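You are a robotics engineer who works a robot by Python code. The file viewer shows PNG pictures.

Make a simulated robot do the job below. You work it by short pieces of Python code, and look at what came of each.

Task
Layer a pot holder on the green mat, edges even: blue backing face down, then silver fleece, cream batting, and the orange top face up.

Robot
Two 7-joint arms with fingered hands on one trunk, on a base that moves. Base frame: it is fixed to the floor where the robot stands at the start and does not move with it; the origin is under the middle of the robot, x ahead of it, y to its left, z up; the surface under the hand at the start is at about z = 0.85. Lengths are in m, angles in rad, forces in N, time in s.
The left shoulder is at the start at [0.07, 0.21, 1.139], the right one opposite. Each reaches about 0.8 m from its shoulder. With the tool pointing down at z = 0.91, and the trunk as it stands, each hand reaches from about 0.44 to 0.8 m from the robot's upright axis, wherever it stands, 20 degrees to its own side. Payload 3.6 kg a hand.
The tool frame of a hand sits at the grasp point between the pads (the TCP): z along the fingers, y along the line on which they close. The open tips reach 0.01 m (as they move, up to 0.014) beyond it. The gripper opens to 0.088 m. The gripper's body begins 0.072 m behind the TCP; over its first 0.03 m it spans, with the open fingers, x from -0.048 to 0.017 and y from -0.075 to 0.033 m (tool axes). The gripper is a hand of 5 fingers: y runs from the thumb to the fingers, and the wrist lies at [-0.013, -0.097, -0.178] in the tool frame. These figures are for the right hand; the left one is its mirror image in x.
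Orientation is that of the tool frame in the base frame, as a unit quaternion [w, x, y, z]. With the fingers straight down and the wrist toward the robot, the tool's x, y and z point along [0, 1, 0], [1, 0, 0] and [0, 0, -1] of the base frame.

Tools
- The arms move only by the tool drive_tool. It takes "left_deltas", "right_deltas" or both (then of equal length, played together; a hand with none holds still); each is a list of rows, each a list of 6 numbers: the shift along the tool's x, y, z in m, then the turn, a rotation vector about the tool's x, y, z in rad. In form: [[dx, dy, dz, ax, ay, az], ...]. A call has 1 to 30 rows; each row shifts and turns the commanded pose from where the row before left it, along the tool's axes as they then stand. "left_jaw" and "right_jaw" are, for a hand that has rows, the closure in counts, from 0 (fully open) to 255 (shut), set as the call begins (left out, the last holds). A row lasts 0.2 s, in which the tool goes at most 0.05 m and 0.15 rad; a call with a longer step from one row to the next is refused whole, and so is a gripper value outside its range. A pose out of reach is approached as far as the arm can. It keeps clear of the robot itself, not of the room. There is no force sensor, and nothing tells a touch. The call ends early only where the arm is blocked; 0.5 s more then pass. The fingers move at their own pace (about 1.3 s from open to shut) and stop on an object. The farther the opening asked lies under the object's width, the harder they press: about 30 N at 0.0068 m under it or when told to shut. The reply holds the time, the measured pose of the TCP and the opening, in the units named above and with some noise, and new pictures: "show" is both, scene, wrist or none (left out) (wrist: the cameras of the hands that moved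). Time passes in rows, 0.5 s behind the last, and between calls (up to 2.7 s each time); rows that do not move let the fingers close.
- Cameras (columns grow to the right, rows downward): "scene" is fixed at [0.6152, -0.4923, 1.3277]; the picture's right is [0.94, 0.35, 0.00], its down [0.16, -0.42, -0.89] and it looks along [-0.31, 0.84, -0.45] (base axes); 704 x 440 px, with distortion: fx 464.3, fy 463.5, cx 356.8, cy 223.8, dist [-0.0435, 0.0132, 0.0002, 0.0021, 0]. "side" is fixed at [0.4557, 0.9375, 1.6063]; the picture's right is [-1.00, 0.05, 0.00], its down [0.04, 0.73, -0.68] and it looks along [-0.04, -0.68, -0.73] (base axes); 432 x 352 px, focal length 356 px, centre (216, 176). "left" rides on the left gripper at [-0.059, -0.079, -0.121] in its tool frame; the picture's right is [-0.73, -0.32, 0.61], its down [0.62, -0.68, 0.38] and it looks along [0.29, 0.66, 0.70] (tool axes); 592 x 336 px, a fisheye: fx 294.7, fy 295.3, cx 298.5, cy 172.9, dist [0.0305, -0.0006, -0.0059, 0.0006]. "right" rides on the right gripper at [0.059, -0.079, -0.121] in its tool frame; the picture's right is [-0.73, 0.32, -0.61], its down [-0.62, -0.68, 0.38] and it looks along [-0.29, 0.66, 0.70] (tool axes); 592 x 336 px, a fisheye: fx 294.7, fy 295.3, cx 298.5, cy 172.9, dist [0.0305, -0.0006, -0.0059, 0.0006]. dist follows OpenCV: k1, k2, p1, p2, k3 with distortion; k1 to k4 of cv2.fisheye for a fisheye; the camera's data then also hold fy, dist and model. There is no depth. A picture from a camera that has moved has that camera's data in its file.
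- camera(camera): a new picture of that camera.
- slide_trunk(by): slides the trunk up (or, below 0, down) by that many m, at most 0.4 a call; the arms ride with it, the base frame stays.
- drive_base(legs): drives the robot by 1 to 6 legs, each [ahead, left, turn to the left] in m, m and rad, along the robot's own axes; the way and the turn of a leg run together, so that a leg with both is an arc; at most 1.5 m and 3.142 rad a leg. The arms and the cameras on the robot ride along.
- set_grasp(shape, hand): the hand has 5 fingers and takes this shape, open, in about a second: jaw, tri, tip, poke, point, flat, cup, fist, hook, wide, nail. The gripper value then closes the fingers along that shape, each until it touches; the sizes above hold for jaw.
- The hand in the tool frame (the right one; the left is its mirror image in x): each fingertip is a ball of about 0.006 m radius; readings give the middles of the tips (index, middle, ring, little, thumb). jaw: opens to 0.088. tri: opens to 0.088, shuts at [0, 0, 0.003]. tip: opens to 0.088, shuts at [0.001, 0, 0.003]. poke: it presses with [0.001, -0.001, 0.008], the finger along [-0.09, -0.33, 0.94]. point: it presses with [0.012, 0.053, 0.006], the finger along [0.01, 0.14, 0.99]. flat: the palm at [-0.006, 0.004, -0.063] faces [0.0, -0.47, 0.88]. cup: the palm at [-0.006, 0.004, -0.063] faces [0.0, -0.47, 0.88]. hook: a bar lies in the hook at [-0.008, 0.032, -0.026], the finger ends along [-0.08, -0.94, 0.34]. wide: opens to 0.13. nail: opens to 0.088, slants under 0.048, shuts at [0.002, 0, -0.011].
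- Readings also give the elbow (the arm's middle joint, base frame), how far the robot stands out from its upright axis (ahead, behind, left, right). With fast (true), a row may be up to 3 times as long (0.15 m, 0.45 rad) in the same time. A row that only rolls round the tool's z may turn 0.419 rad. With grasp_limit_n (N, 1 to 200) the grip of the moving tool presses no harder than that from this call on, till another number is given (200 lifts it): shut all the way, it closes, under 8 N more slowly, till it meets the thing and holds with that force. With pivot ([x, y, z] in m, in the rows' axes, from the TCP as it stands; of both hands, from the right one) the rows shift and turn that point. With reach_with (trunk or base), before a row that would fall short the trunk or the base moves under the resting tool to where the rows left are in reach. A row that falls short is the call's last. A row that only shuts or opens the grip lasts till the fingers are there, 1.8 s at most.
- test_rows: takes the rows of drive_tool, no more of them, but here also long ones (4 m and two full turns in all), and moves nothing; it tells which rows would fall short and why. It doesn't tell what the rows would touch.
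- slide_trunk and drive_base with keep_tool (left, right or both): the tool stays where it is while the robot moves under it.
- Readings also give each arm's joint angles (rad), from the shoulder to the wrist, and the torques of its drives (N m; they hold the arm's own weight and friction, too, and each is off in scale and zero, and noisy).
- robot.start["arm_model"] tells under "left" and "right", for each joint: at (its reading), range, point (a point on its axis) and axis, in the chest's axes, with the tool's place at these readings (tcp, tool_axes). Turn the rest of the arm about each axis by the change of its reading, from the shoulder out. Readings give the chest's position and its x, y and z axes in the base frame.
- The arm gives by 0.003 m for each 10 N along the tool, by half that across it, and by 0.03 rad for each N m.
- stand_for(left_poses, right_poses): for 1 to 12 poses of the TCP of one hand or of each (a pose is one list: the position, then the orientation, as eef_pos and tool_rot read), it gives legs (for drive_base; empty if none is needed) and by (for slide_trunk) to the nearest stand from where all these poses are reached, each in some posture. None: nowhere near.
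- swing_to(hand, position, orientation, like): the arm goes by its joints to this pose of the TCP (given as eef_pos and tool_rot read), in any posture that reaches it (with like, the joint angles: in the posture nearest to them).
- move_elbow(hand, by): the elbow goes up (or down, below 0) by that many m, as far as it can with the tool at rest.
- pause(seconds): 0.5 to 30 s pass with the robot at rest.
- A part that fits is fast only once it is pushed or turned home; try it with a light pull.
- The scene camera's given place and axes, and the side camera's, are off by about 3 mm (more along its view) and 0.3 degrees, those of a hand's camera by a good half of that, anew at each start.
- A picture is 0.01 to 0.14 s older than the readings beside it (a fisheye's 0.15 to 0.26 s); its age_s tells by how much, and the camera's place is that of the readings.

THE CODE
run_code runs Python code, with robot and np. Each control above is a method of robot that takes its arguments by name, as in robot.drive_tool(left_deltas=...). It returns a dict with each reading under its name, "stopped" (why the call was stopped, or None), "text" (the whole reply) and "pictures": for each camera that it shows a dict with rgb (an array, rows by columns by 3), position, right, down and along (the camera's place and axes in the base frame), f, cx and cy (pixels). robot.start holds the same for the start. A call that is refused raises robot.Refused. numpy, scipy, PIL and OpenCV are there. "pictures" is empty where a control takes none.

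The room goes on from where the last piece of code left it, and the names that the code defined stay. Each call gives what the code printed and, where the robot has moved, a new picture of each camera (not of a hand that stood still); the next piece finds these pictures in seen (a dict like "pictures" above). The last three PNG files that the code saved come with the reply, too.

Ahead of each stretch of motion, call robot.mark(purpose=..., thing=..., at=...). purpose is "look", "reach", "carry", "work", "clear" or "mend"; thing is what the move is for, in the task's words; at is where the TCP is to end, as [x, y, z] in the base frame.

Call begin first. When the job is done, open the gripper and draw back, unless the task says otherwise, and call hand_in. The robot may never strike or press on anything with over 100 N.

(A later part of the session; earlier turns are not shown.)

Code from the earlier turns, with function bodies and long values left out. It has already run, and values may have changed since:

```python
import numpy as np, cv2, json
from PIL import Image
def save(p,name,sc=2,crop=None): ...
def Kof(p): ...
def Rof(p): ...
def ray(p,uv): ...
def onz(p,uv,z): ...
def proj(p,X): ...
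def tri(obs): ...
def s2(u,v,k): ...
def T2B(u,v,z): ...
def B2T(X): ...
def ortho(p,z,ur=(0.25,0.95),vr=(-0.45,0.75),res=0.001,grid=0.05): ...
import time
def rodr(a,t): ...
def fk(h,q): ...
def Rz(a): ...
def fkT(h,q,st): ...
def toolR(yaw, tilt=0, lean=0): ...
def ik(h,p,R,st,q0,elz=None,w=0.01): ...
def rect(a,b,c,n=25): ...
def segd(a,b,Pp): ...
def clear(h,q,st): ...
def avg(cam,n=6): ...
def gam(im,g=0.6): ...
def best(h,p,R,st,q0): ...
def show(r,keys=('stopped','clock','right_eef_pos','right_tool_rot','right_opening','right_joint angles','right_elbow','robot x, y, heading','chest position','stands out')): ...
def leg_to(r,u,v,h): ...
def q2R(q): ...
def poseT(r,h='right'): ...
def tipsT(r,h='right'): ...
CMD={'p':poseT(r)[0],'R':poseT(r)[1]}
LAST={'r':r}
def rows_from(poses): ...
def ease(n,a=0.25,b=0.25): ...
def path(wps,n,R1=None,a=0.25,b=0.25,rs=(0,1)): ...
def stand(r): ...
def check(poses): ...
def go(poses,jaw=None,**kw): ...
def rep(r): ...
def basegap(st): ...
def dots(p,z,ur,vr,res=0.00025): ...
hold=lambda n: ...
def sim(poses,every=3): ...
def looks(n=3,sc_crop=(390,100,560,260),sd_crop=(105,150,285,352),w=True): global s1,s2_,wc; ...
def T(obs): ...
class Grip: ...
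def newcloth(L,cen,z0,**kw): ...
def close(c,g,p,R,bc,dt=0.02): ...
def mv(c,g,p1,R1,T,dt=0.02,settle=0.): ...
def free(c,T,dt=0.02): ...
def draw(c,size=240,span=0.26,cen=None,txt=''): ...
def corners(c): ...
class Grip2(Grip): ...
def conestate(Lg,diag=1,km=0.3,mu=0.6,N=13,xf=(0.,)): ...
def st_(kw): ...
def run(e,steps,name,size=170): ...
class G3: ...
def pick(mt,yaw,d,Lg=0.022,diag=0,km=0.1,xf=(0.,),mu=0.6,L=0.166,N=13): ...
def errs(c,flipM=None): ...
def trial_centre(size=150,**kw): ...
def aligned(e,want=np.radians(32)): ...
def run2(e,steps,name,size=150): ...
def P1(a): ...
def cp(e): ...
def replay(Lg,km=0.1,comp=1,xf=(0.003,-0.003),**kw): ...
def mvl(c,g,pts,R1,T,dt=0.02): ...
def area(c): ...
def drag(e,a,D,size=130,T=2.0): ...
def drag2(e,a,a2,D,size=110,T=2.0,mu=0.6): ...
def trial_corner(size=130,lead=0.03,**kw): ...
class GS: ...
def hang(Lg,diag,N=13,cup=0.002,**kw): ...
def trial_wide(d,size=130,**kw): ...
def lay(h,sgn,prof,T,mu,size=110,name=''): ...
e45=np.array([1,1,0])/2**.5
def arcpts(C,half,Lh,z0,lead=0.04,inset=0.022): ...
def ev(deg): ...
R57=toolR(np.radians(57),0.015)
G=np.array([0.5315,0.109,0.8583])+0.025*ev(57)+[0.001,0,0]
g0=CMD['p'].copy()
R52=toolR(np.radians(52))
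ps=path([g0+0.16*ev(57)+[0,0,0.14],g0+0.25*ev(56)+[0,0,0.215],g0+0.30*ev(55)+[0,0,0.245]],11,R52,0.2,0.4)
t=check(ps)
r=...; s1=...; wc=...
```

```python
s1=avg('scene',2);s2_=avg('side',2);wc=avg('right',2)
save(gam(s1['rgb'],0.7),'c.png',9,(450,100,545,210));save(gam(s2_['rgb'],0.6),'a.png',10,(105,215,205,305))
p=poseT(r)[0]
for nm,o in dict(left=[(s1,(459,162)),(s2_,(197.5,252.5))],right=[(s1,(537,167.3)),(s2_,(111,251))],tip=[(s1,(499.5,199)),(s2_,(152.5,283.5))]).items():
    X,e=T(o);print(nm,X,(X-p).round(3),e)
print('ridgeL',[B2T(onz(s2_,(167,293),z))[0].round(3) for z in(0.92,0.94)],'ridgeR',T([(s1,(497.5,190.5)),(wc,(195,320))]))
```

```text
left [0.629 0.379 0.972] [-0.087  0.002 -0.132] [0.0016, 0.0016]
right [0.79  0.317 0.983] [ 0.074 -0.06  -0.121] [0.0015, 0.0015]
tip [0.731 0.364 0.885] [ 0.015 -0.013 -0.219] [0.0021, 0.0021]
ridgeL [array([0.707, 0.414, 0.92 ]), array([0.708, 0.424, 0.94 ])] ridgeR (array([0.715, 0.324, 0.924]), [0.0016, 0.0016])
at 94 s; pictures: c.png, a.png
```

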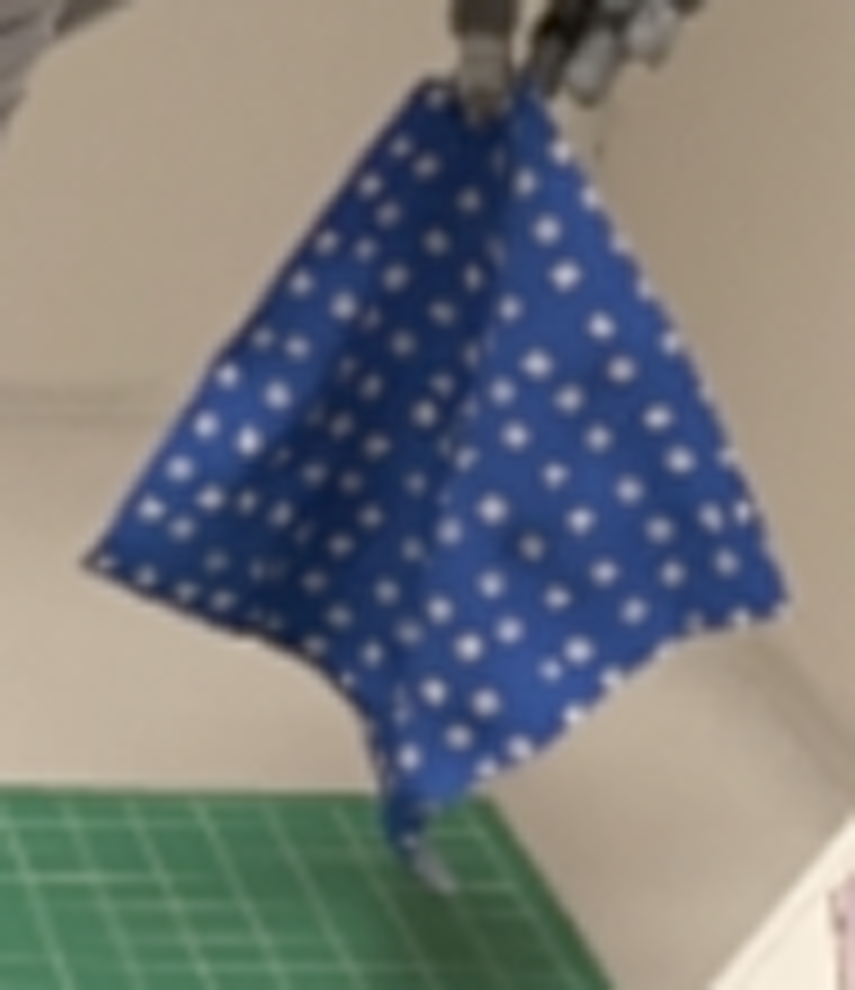

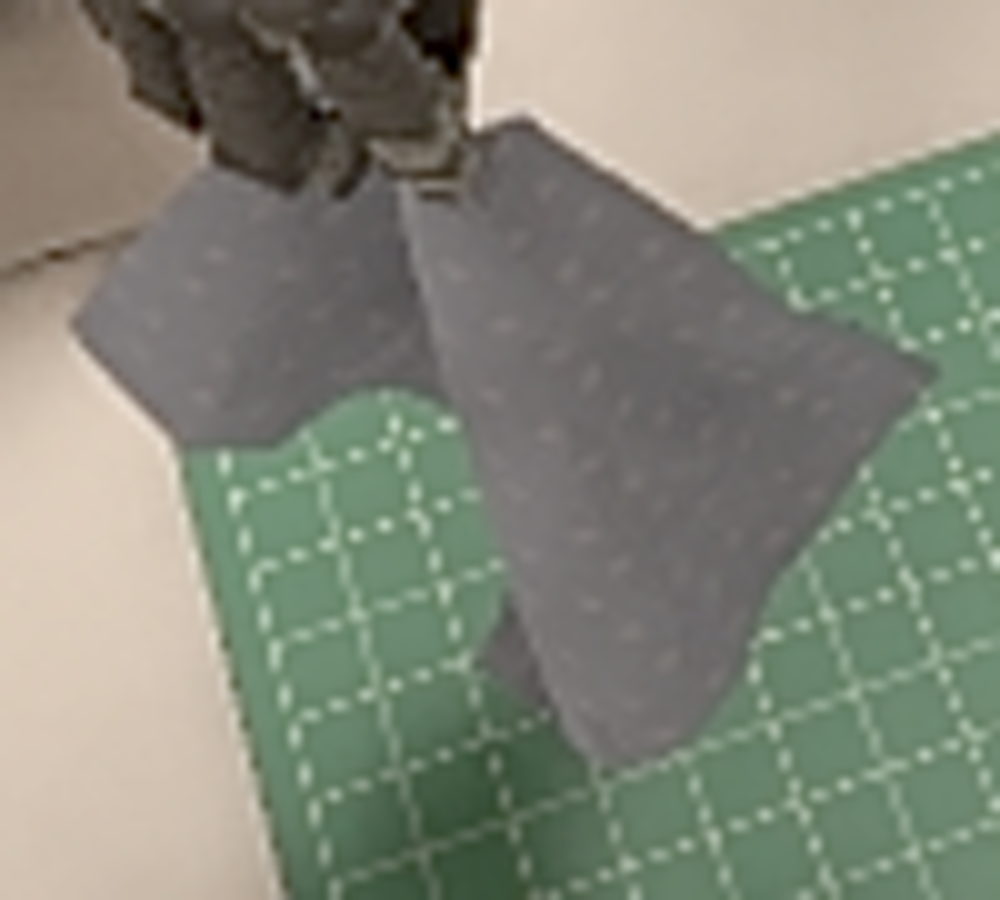

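```python
def sstate(Lg,diag,N=11):
    c,g=hang(Lg,diag,N=N,cup=0.0)
    # flat start, clamp turned so that the blue (model top) side faces 45 deg
    e=np.array([1,1])/2**.5;ex=np.array([-e[1],e[0]]);g.R=toolR(np.radians(232));s_=(c.L/2*2**.5-0.016)-c.M@e;t_=c.M@ex
    c.x=g.p+np.outer(t_,g.R[:,0])+np.outer(s_+0.003,g.R[:,2]);c.v*=0
    h=0.0885;L=[(-h,h),(h,-h)];L.sort(key=lambda m:c.at(m)[0]);ml,mr=np.array(L[0]),np.array(L[1]);mt=np.array((-h,-h))
    tg=[(ml,(-0.087,0.002,-0.138)),(mr,(0.074,-0.06,-0.13)),(mt,(0.015,-0.013,-0.238)),(mt+(ml-mt)*0.38,(-0.008,0.042,-0.19)),(mt+(mr-mt)*0.33,(0,-0.052,-0.195))]
    st=[c.at(m) for m,_ in tg];W=np.diag([1,1,0])*0.002
    for k in range(50):
        a=min(1,k/30);c.step(0.02,g.att(g.p,g.R,1)+[(*c.bary(m),s0*(1-a)+a*(g.p+p),W) for (m,p),s0 in zip(tg,st)],3)
    c.v*=0;mv(c,g,g.p,g.R,0.04,settle=0.3);print([(c.at(m)-g.p).round(3).tolist() for m,_ in tg]);return c,g
HSs=[sstate(0.0185,0),sstate(0.0155,2)]
def lay2(h,dyaw,prof,T,mu,size=110,name=''):
    c,g=cp(h);c.mu=mu;Rr=Rz(np.radians(dyaw));c.x=(c.x-g.p)@Rr.T+g.p;R0=g.R;g.R=Rr@g.R
    c.z0=c.x[:,2].min()-0.006;z0=c.z0;e=-e45;p0=g.p*[1,1,0]
    mvl(c,g,[p0+e*a+[0,0,z0+z] for a,b,z in prof],R0,T);free(c,0.6)
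    return draw(c,size,0.3,txt='%s %.2f'%(name,abs(area(c))))[:size]
PR2={'a':[(0,0,.238),(.05,0,.222),(.17,0,.16),(.25,0,.07),(.275,0,.012)],'b':[(0,0,.238),(.03,0,.225),(.14,0,.14),(.22,0,.06),(.26,0,.012)]}
t0=time.time()
rows=[np.hstack([draw(h[0],110,0.3)[:110]]+[lay2(h,dy,PR2[k],T_,mu,name='%s%d T%.0f'%(k,dy,T_)) for dy in(15,0,-20,-40) for k,T_ in(('a',2.6),('a',1.4),('b',2.6))]) for h in HSs for mu in(0.6,1.0)]
Image.fromarray(np.vstack(rows)).save('s0.png');print(time.time()-t0)
```

```text
0.0185 0 11 tip [0.    0.047 0.235] sides [-0.021 -0.074  0.144] [ 0.021 -0.074  0.143] gap 0.043
[[-0.093, 0.02, -0.135], [0.096, -0.007, -0.135], [0.002, 0.004, -0.24], [-0.015, 0.047, -0.191], [0.016, -0.035, -0.199]]
0.0155 2 11 tip [-0.     0.046  0.236] sides [-0.023 -0.074  0.143] [ 0.023 -0.074  0.143] gap 0.046
[[-0.087, 0.054, -0.131], [0.074, 0.018, -0.144], [-0.003, -0.013, -0.239], [-0.012, 0.035, -0.194], [0.013, -0.048, -0.196]]
108.17724466323853
at 94 s; pictures: s0.png
```

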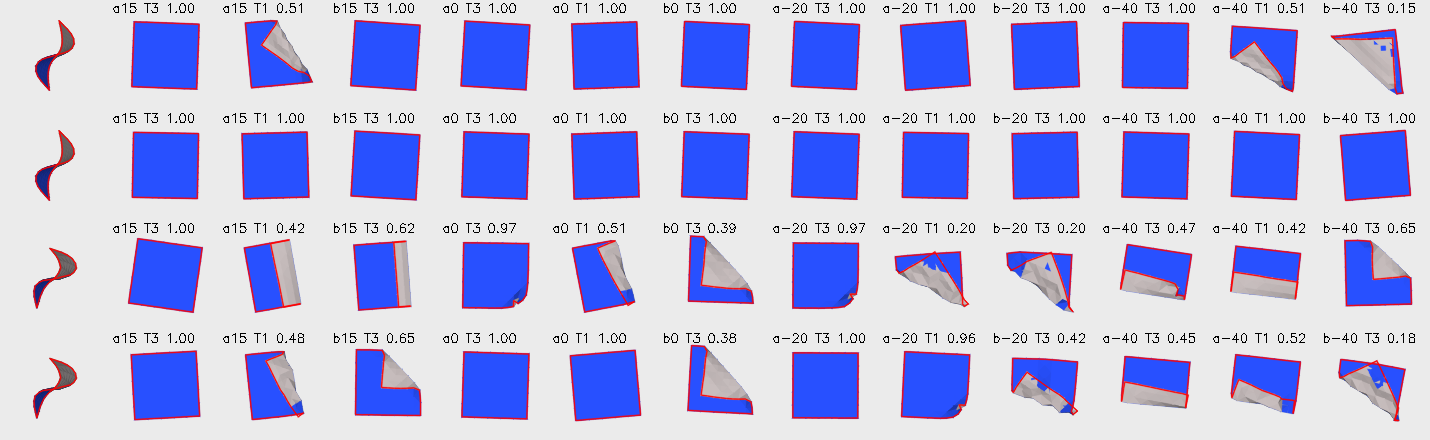

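```python
Sx=np.array([0.742,0.489,0]);Ex=np.array([0.577,0.299,0]);dd=(Ex-Sx);Dx=np.linalg.norm(dd);dd/=Dx
def A(a,z): return Sx+dd*a*Dx/0.255+[0,0,z]
Rs=toolR(np.radians(46),np.radians(3))
ps1=path([(0.735,0.45,1.102),A(0,1.085)],8,Rs,0.3,0.4);sim(ps1,4);t=check(ps1)
if 'every row is in reach' in t['text']:
    r=go(ps1+[ps1[-1]])
    ps=path([A(0.008,1.074),A(0.047,1.061),A(0.11,1.034),A(0.16,1.004),A(0.205,0.958),A(0.232,0.92)],14,toolR(np.radians(60)),0.2,0.2,rs=(0.3,0.9));sim(ps,2);t=check(ps)
    s1=avg('scene',1);s2_=avg('side',1)
    save(gam(s1['rgb'],0.7),'c.png',7,(430,90,560,230));save(gam(s2_['rgb'],0.7),'a.png',7,(100,210,230,352))
```

```text
[0.73 0.44 1.1 ] e0.000 m0.38 g0.21 s0.11
[0.74 0.49 1.09] e0.000 m0.46 g0.23 s0.08
max step 0.023 0.023
every row is in reach
right fingertips at the last pose, as now bent (base frame): [[0.541, 0.707, 1.081], [0.554, 0.697, 1.08], [0.565, 0.69, 1.083], [0.578, 0.685, 1.094], [0.543, 0.696, 1.081]]
t 96.3 stopped None pT [0.7402 0.4888 1.0856] err [-0.0018 -0.0002  0.0006] rot err [ 0.001  0.001 -0.002] open 0.0
   q [ 1.262  0.515 -0.857  0.881  0.876 -1.11   0.187] tq [19.4, 0.97, 4.39, 1.7, -0.14, 0.39, 0.12] elbow [0.493 0.177 1.209] chest z 1.276 {'gift': 0.229, 'st2': 0.045}
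    ["right joints allow a turn about the tool's z of: [1.047, -0.524]"]
[0.73 0.48 1.07] e0.000 m0.39 g0.22 s0.06
[0.7  0.44 1.06] e0.000 m0.40 g0.21 s0.08
[0.67 0.41 1.04] e0.000 m0.42 g0.20 s0.07
[0.64 0.38 1.01] e0.000 m0.49 g0.18 s0.04
[0.62 0.35 0.97] e0.000 m0.59 g0.16 s0.03
[0.6  0.32 0.94] e0.000 m0.70 g0.14 s0.03
[0.59 0.32 0.92] e0.000 m0.72 g0.14 s0.03
max step 0.0259 0.037
every row is in reach
right fingertips at the last pose, as now bent (base frame): [[0.454, 0.493, 0.915], [0.469, 0.487, 0.915], [0.481, 0.483, 0.918], [0.494, 0.482, 0.929], [0.458, 0.483, 0.916]]
at 99 s; pictures: scene, right, side, c.png, a.png
```

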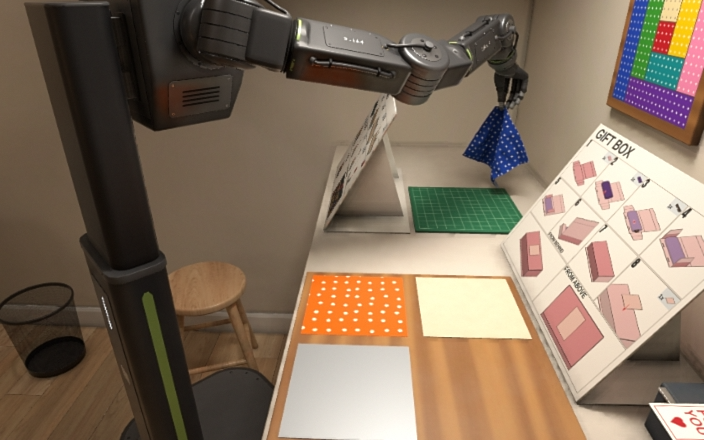

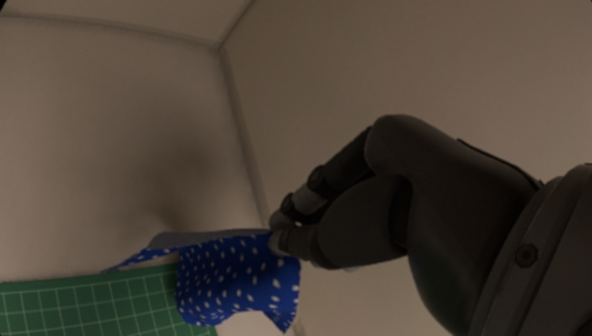

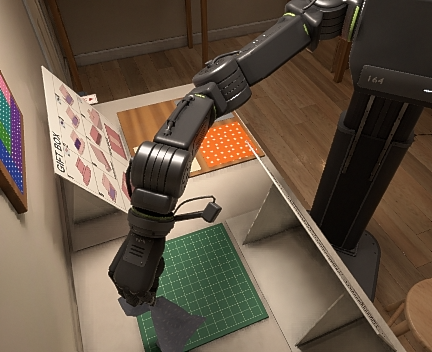

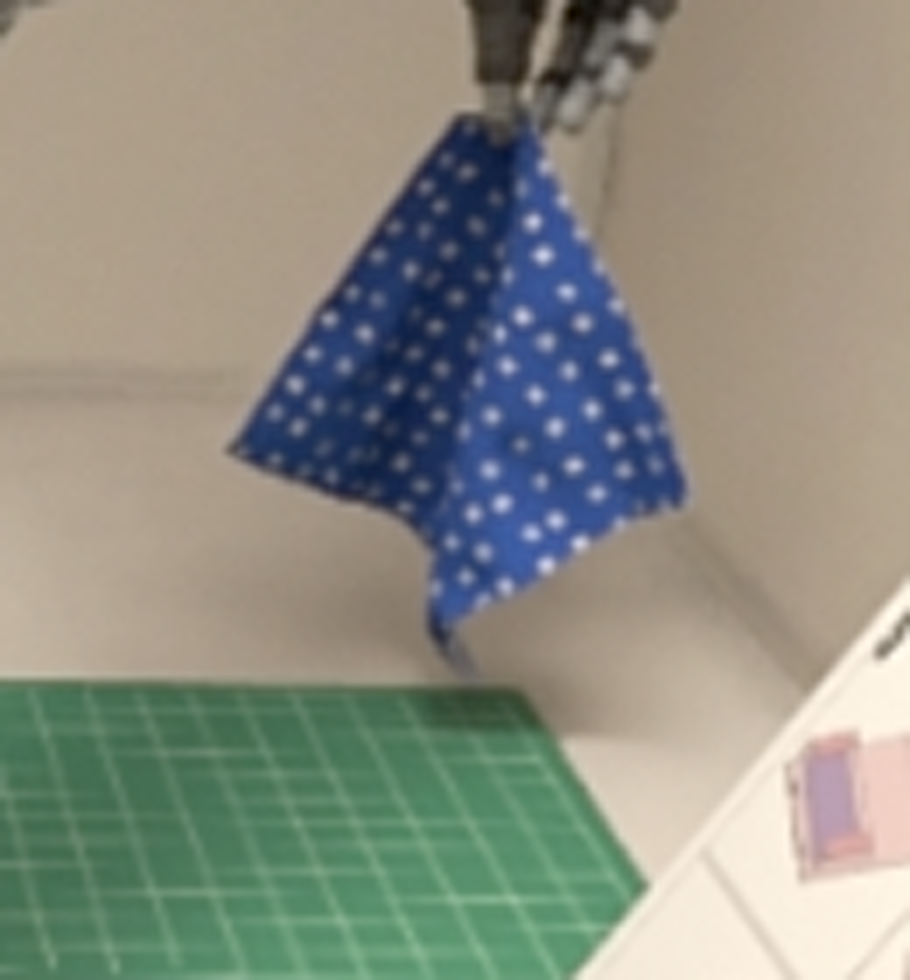

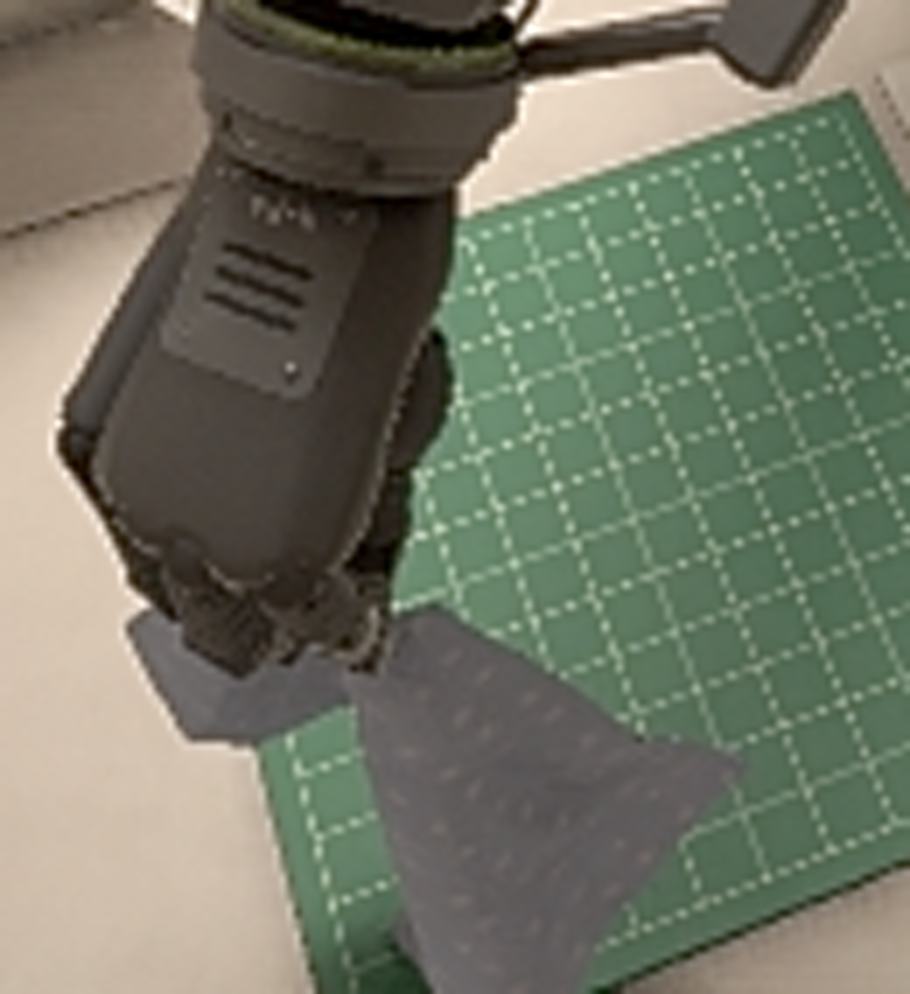

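```python
R68=toolR(np.radians(68))
ps=path([A(0.008,1.074),A(0.047,1.061),A(0.11,1.034),A(0.16,1.004),A(0.205,0.958),A(0.232,0.92)],14,R68,0.2,0.2,rs=(0.25,0.8));sim(ps,2);t=check(ps)
def lookm(n=1):
    global s1,s2_,wc
    s1=avg('scene',n);s2_=avg('side',n);wc=avg('right',n)
    save(gam(s1['rgb'],0.8),'c.png',7,(400,130,540,245));save(gam(s2_['rgb'],0.8),'a.png',6,(115,200,275,352));save(gam(wc['rgb'],0.65),'b.png',3,(60,0,460,336))
if 'every row is in reach' in t['text']:
    r=go(ps);lookm()
```

```text
[0.73 0.48 1.07] e0.000 m0.39 g0.22 s0.06
[0.7  0.44 1.06] e0.000 m0.40 g0.21 s0.08
[0.67 0.41 1.04] e0.000 m0.44 g0.19 s0.08
[0.64 0.38 1.01] e0.000 m0.52 g0.18 s0.05
[0.62 0.35 0.97] e0.000 m0.63 g0.16 s0.03
[0.6  0.32 0.94] e0.000 m0.74 g0.14 s0.04
[0.59 0.32 0.92] e0.000 m0.76 g0.14 s0.04
max step 0.0259 0.063
every row is in reach
right fingertips at the last pose, as now bent (base frame): [[0.453, 0.492, 0.915], [0.469, 0.489, 0.915], [0.482, 0.486, 0.918], [0.495, 0.487, 0.929], [0.458, 0.483, 0.916]]
t 101.7 stopped None pT [0.5906 0.317  0.9188] err [-0.0013  0.0008 -0.0012] rot err [-0.     0.    -0.002] open 0.0
   q [ 0.546  1.143 -0.855  1.777  1.058 -0.757  0.159] tq [9.97, 7.62, 6.8, 1.29, -0.07, 0.36, 0.12] elbow [ 0.463 -0.045  1.157] chest z 1.2736 {'gift': 0.14, 'st2': 0.033}
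    ["right joints allow a turn about the tool's z of: [1.047, -1.571]"]
at 102 s; pictures: scene, right, side, c.png, a.png, b.png
```

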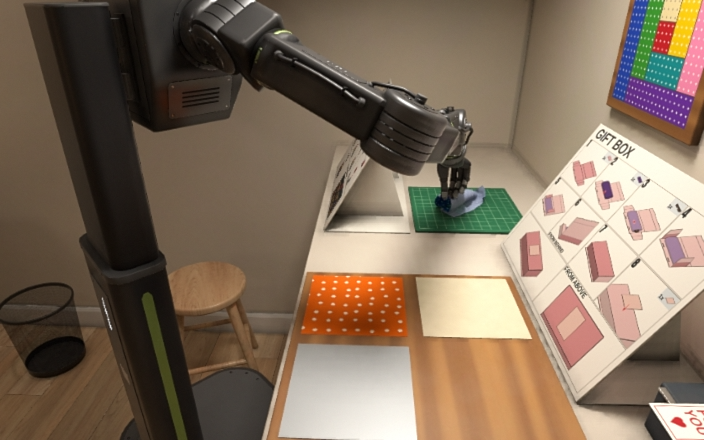

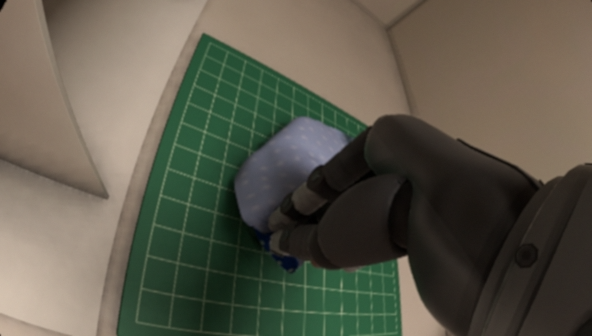

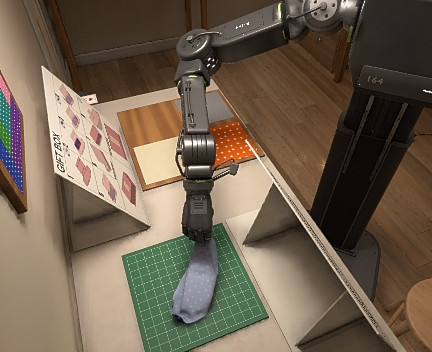

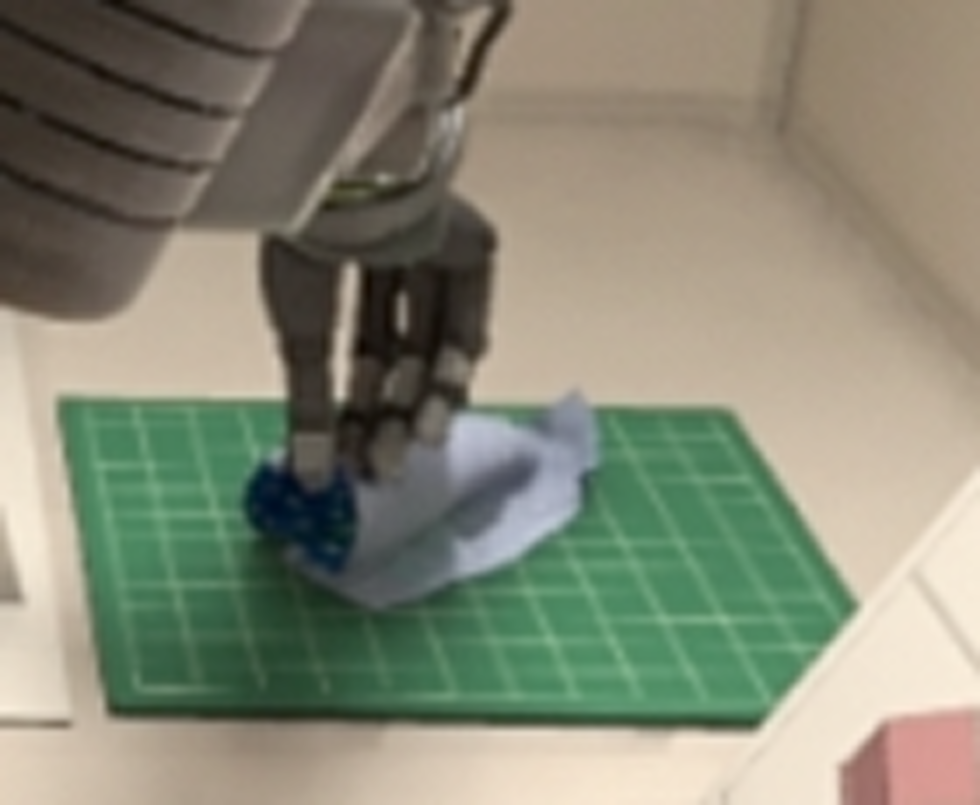

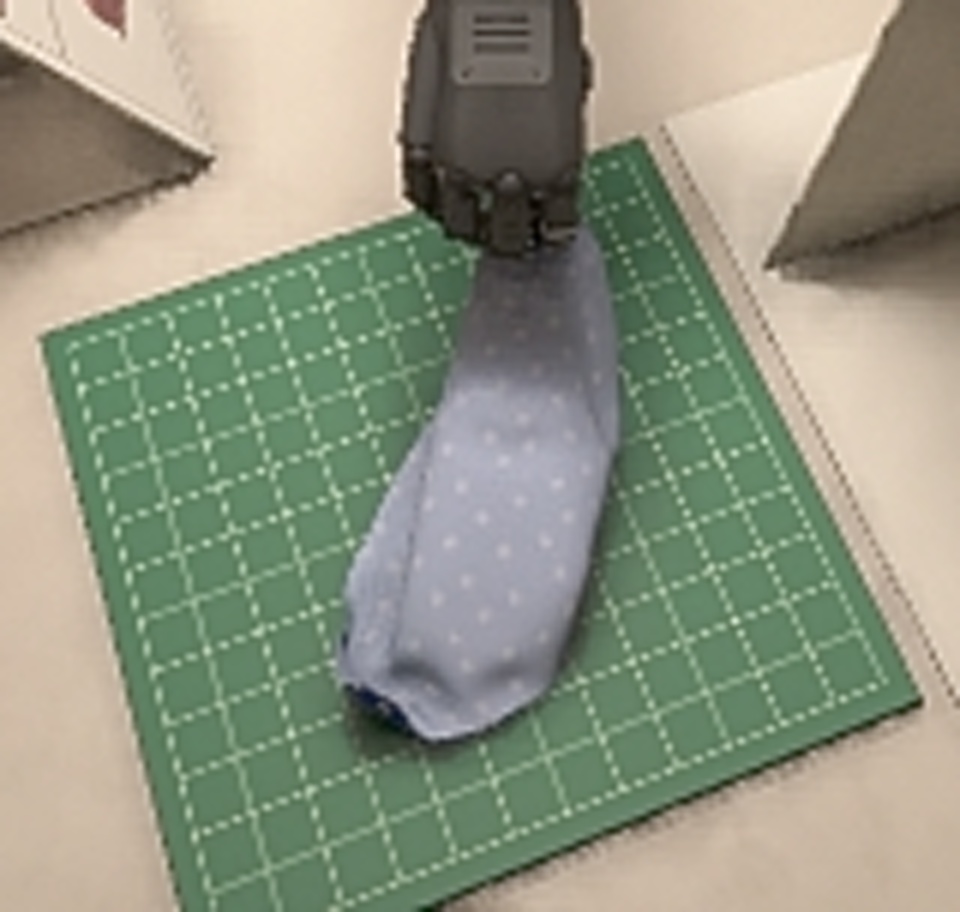

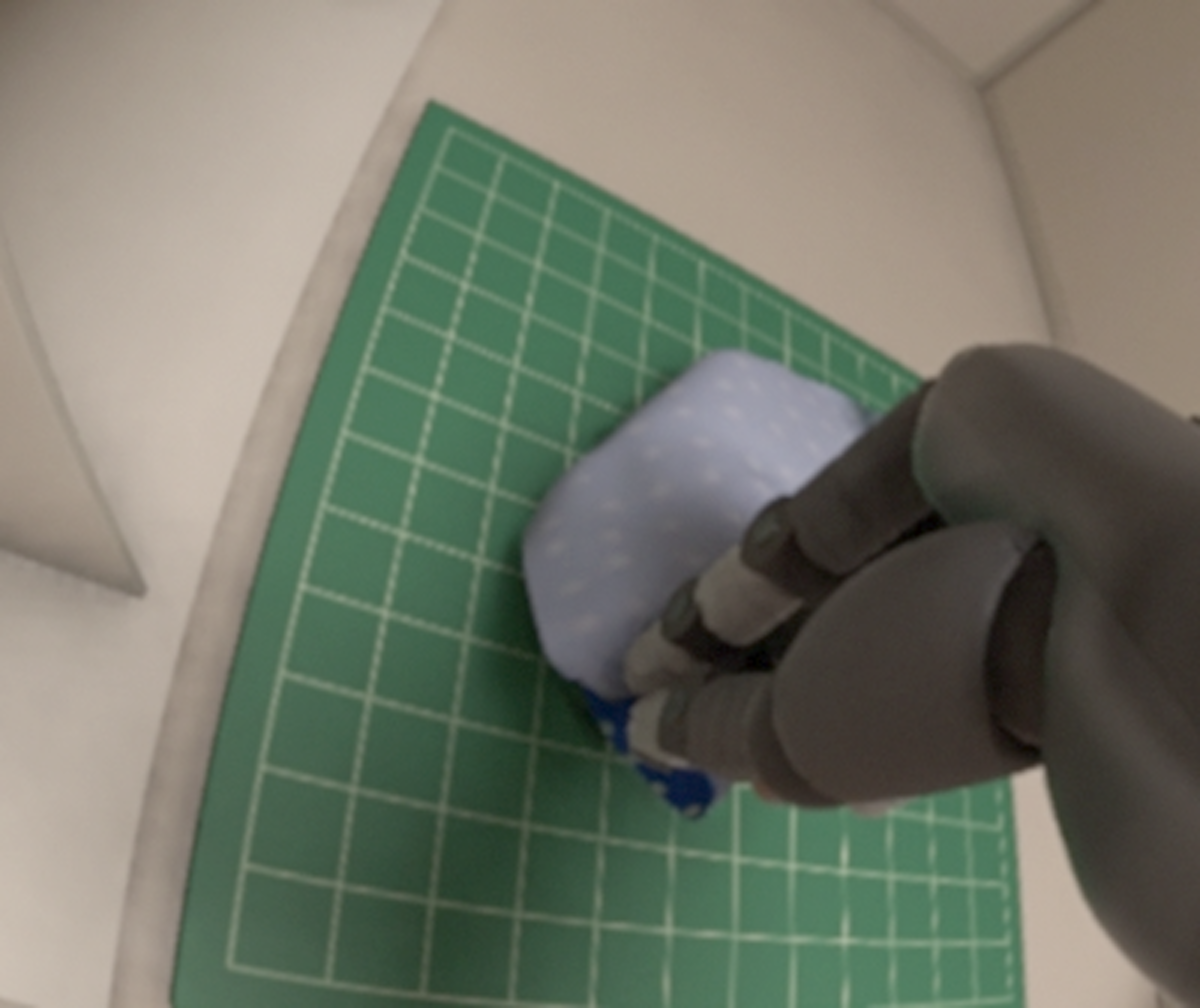

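```python
robot.mark(purpose='mend',thing='blue backing',at=T2B(0.565,0.265,0.868).round(3).tolist())
ps=path([(0.575,0.288,0.885),(0.565,0.268,0.868)],5,R68,0.3,0.3);sim(ps,5)
r=go(ps)
ps=hold(2)+path([(0.568,0.268,0.895),(0.60,0.30,0.925),(0.64,0.355,0.93)],8,R68,0.3,0.3);sim(ps,5)
r=go(ps,jaw=150);lookm(3)
```

```text
[0.56 0.27 0.87] e0.000 m0.71 g0.11 s0.05
t 103.4 stopped None pT [0.5633 0.2688 0.8684] err [-0.0017  0.0008  0.0004] rot err [-0.    -0.002 -0.002] open 0.0
   q [ 0.347  1.237 -0.878  1.827  0.949 -0.55   0.239] tq [7.54, 8.86, 5.82, 1.27, -0.11, 0.29, 0.11] elbow [ 0.446 -0.079  1.169] chest z 1.2736 {'gift': 0.113, 'st2': 0.043}
    ["right joints allow a turn about the tool's z of: [1.047, 0.0]"]
[0.58 0.28 0.91] e0.000 m0.67 g0.12 s0.04
[0.64 0.36 0.93] e0.000 m0.57 g0.13 s0.07
t 106.7 stopped None pT [0.6386 0.3552 0.9289] err [-0.0014  0.0002 -0.0011] rot err [ 0.     0.002 -0.004] open 0.036
   q [ 0.702  0.984 -0.862  1.522  1.155 -0.84  -0.031] tq [13.49, 5.63, 6.95, 1.17, 0.0, 0.32, 0.1] elbow [0.474 0.002 1.146] chest z 1.275 {'gift': 0.136, 'st2': 0.063}
    ["right joints allow a turn about the tool's z of: [1.047, -1.047]"]
at 107 s; pictures: scene, right, side, c.png, a.png, b.png
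```

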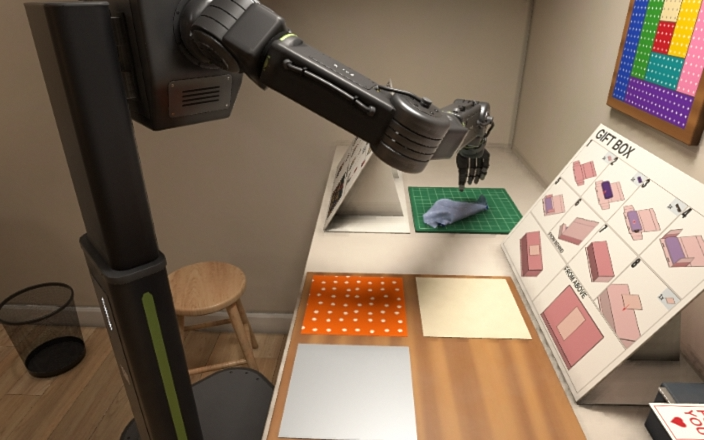

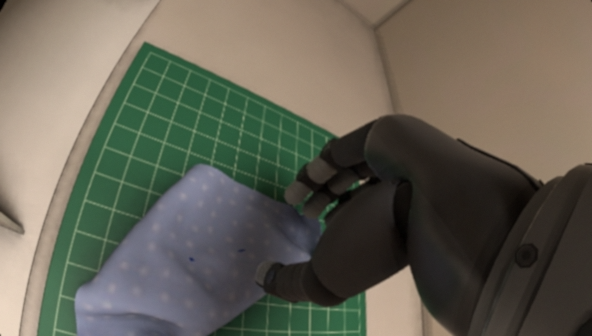

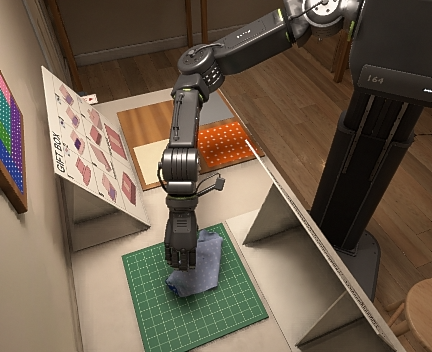

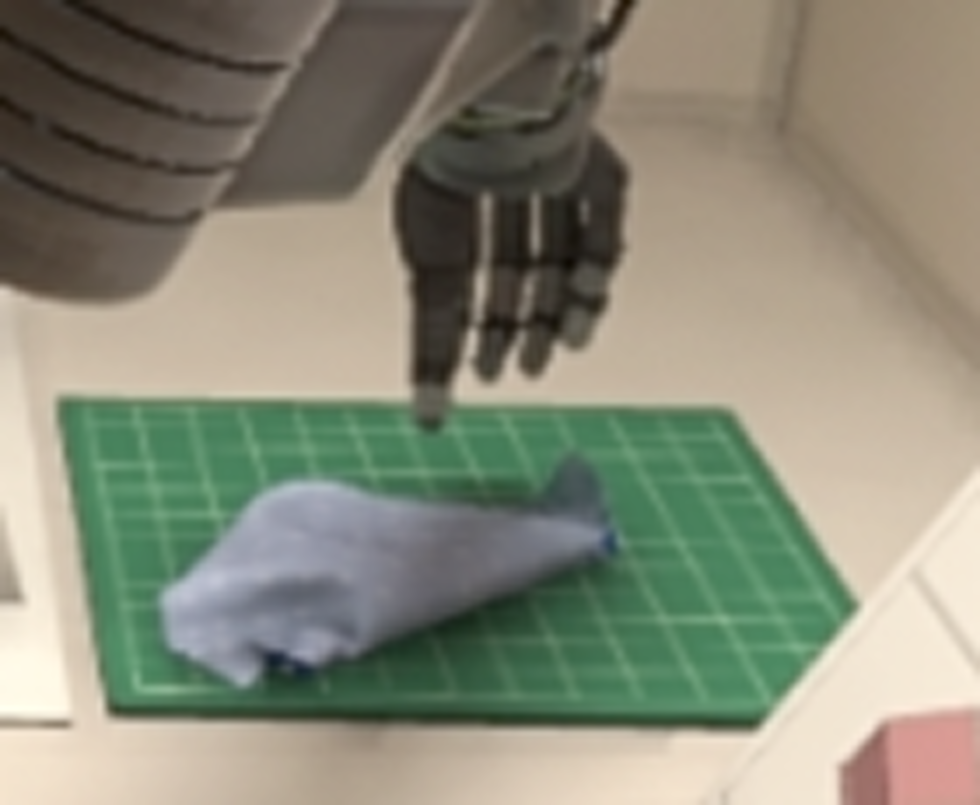

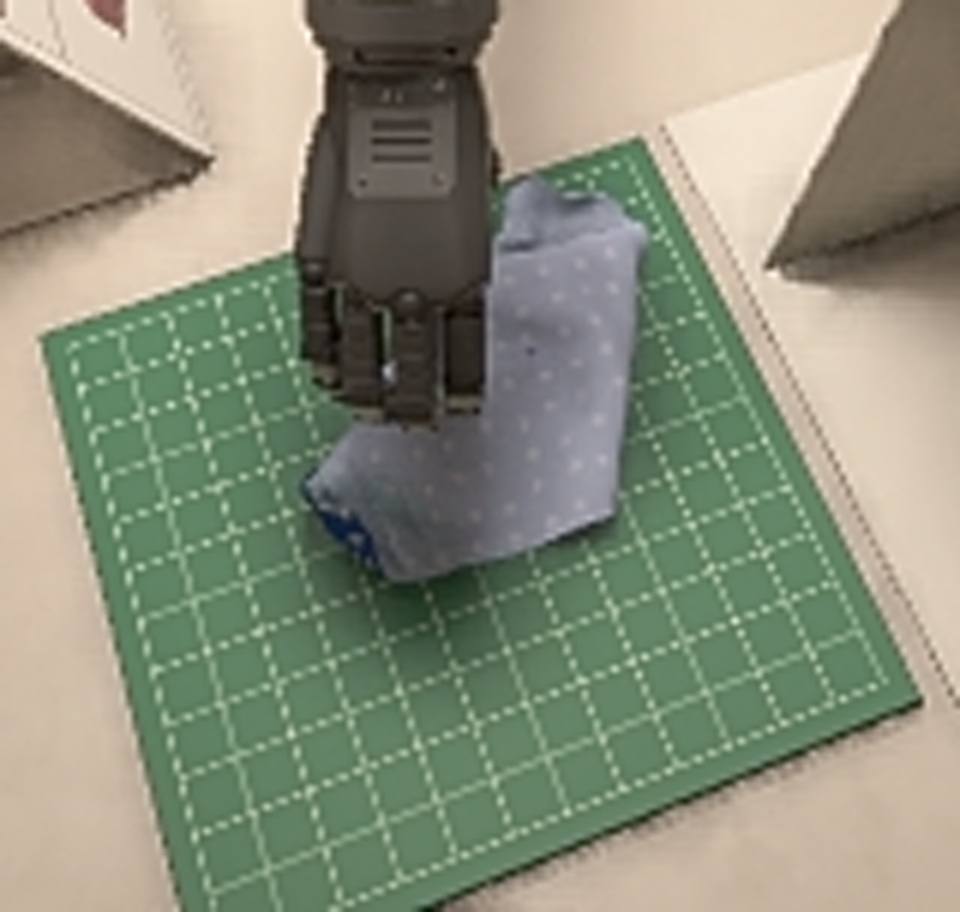

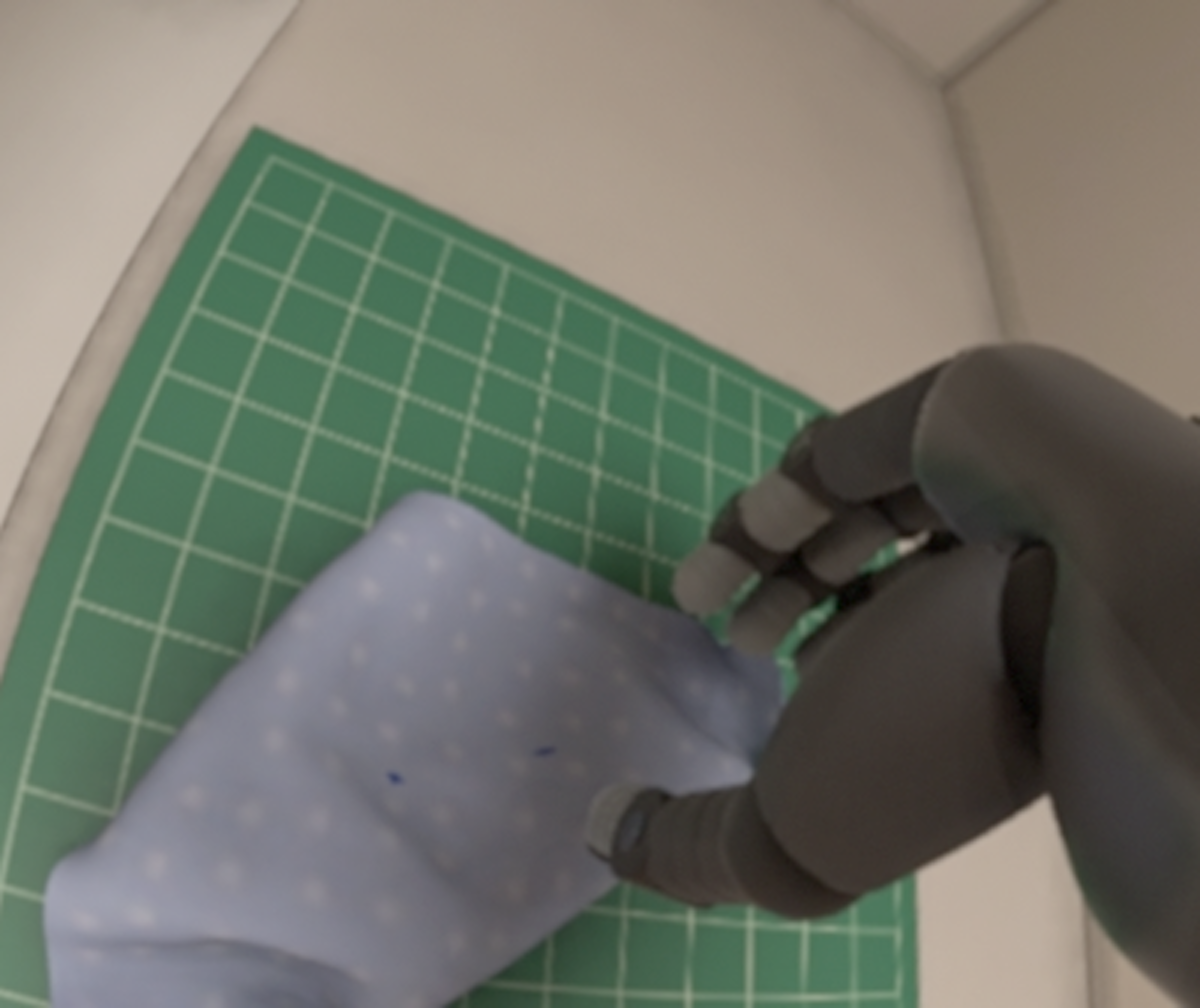

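```python
lookm(6)
import inspect
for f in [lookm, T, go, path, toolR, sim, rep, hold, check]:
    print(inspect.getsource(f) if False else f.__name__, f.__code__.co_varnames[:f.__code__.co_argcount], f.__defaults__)
print(CMD)
```

```text
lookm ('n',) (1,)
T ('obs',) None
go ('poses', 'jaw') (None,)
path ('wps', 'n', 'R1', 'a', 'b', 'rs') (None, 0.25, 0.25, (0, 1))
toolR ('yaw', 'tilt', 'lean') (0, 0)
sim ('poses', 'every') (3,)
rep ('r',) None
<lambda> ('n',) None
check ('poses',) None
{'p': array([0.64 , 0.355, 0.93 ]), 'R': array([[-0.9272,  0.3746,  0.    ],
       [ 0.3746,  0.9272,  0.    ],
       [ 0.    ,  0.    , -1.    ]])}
at 107 s; pictures: c.png, a.png, b.png
```

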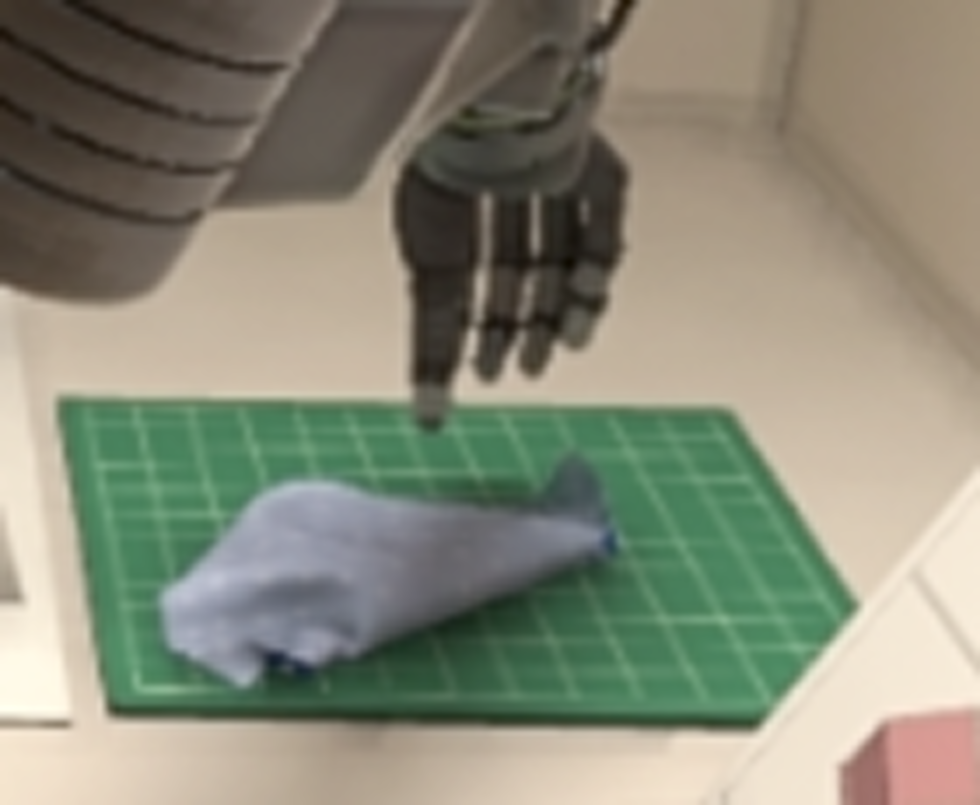

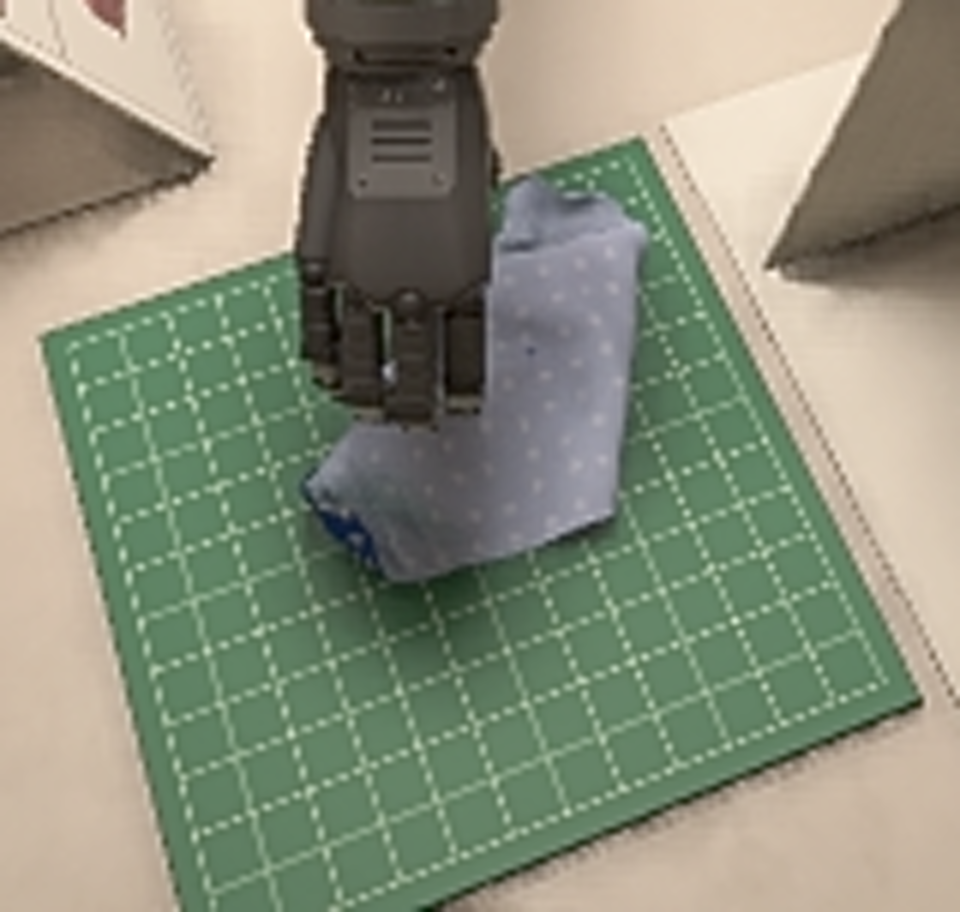

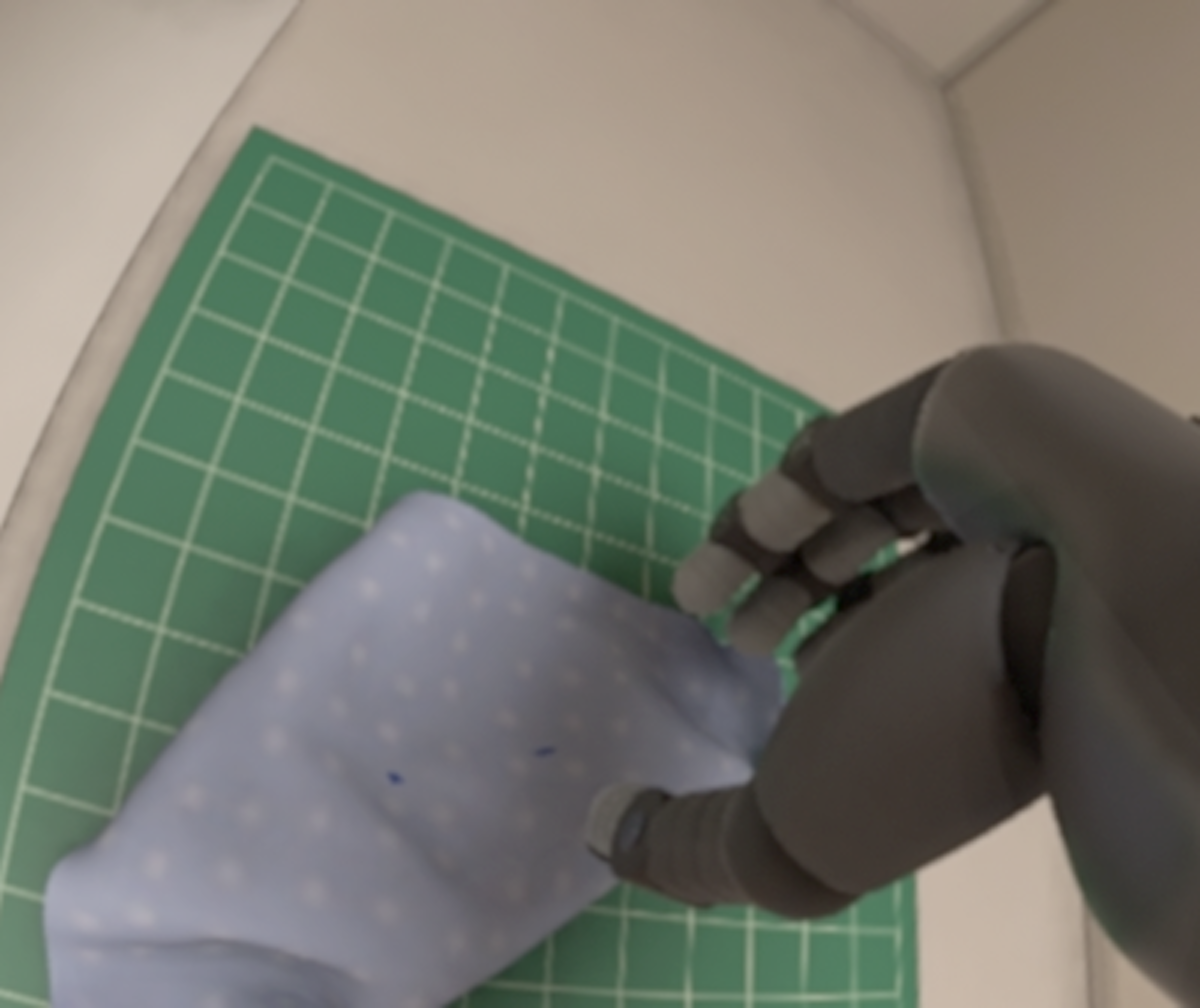

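```python
save(s1['rgb'],'a.png',2)
save(s2_['rgb'],'b.png',3)
save(wc['rgb'],'c.png',2)
r=LAST['r']; print(r['text'])
```

```text
clock: 106.7
left_eef_pos: [-0.1866, 0.7276, 1.2373]
left_tool_rot: [0.0, 0.232, 0.973, -0.001]
left_opening: 0.0879
left_shape: jaw
left_fingertips: [[-0.0047, 0.0484, 0.0016], [0.0081, 0.0497, 0.0029], [0.0235, 0.0508, 0.0], [0.0361, 0.0492, -0.0159], [-0.0003, -0.0503, 0.0011]]
left_joint angles: [-0.03, 1.606, 0.508, 2.121, 1.504, -1.414, 0.574]
left_joint torques: [3.36, 12.9, 6.83, -0.82, -0.19, 0.32, 0.12]
left_elbow: [-0.4646, 0.4992, 1.3017]
right_eef_pos: [0.491, 0.5412, 0.9289]
right_tool_rot: [-0.001, 0.027, 1.0, 0.0]
right_opening: 0.036
right_shape: jaw
right_fingertips: [[0.0059, 0.0245, 0.0031], [-0.0097, 0.0238, 0.0028], [-0.0233, 0.0249, -0.0003], [-0.0352, 0.026, -0.0105], [-0.0007, -0.0255, 0.0023]]
right_joint angles: [0.702, 0.984, -0.862, 1.522, 1.155, -0.84, -0.031]
right_joint torques: [13.49, 5.63, 6.95, 1.17, 0.0, 0.32, 0.1]
right_elbow: [0.4489, 0.1536, 1.1457]
right joints allow a turn about the tool's z of: [1.047, -1.047]
trunk travel left (down, up): [-0.812, 0.128]
robot x, y, heading: [-0.0514, 0.1772, 1.104]
stands out: [0.628, 0.267, 0.582, 0.526]
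chest position: [-0.0482, 0.1786, 1.275]
chest axes: [[0.4519, 0.892, -0.0022], [-0.892, 0.4519, -0.0003], [0.0007, 0.0021, 1.0]]
at 107 s; pictures: a.png, b.png, c.png
```

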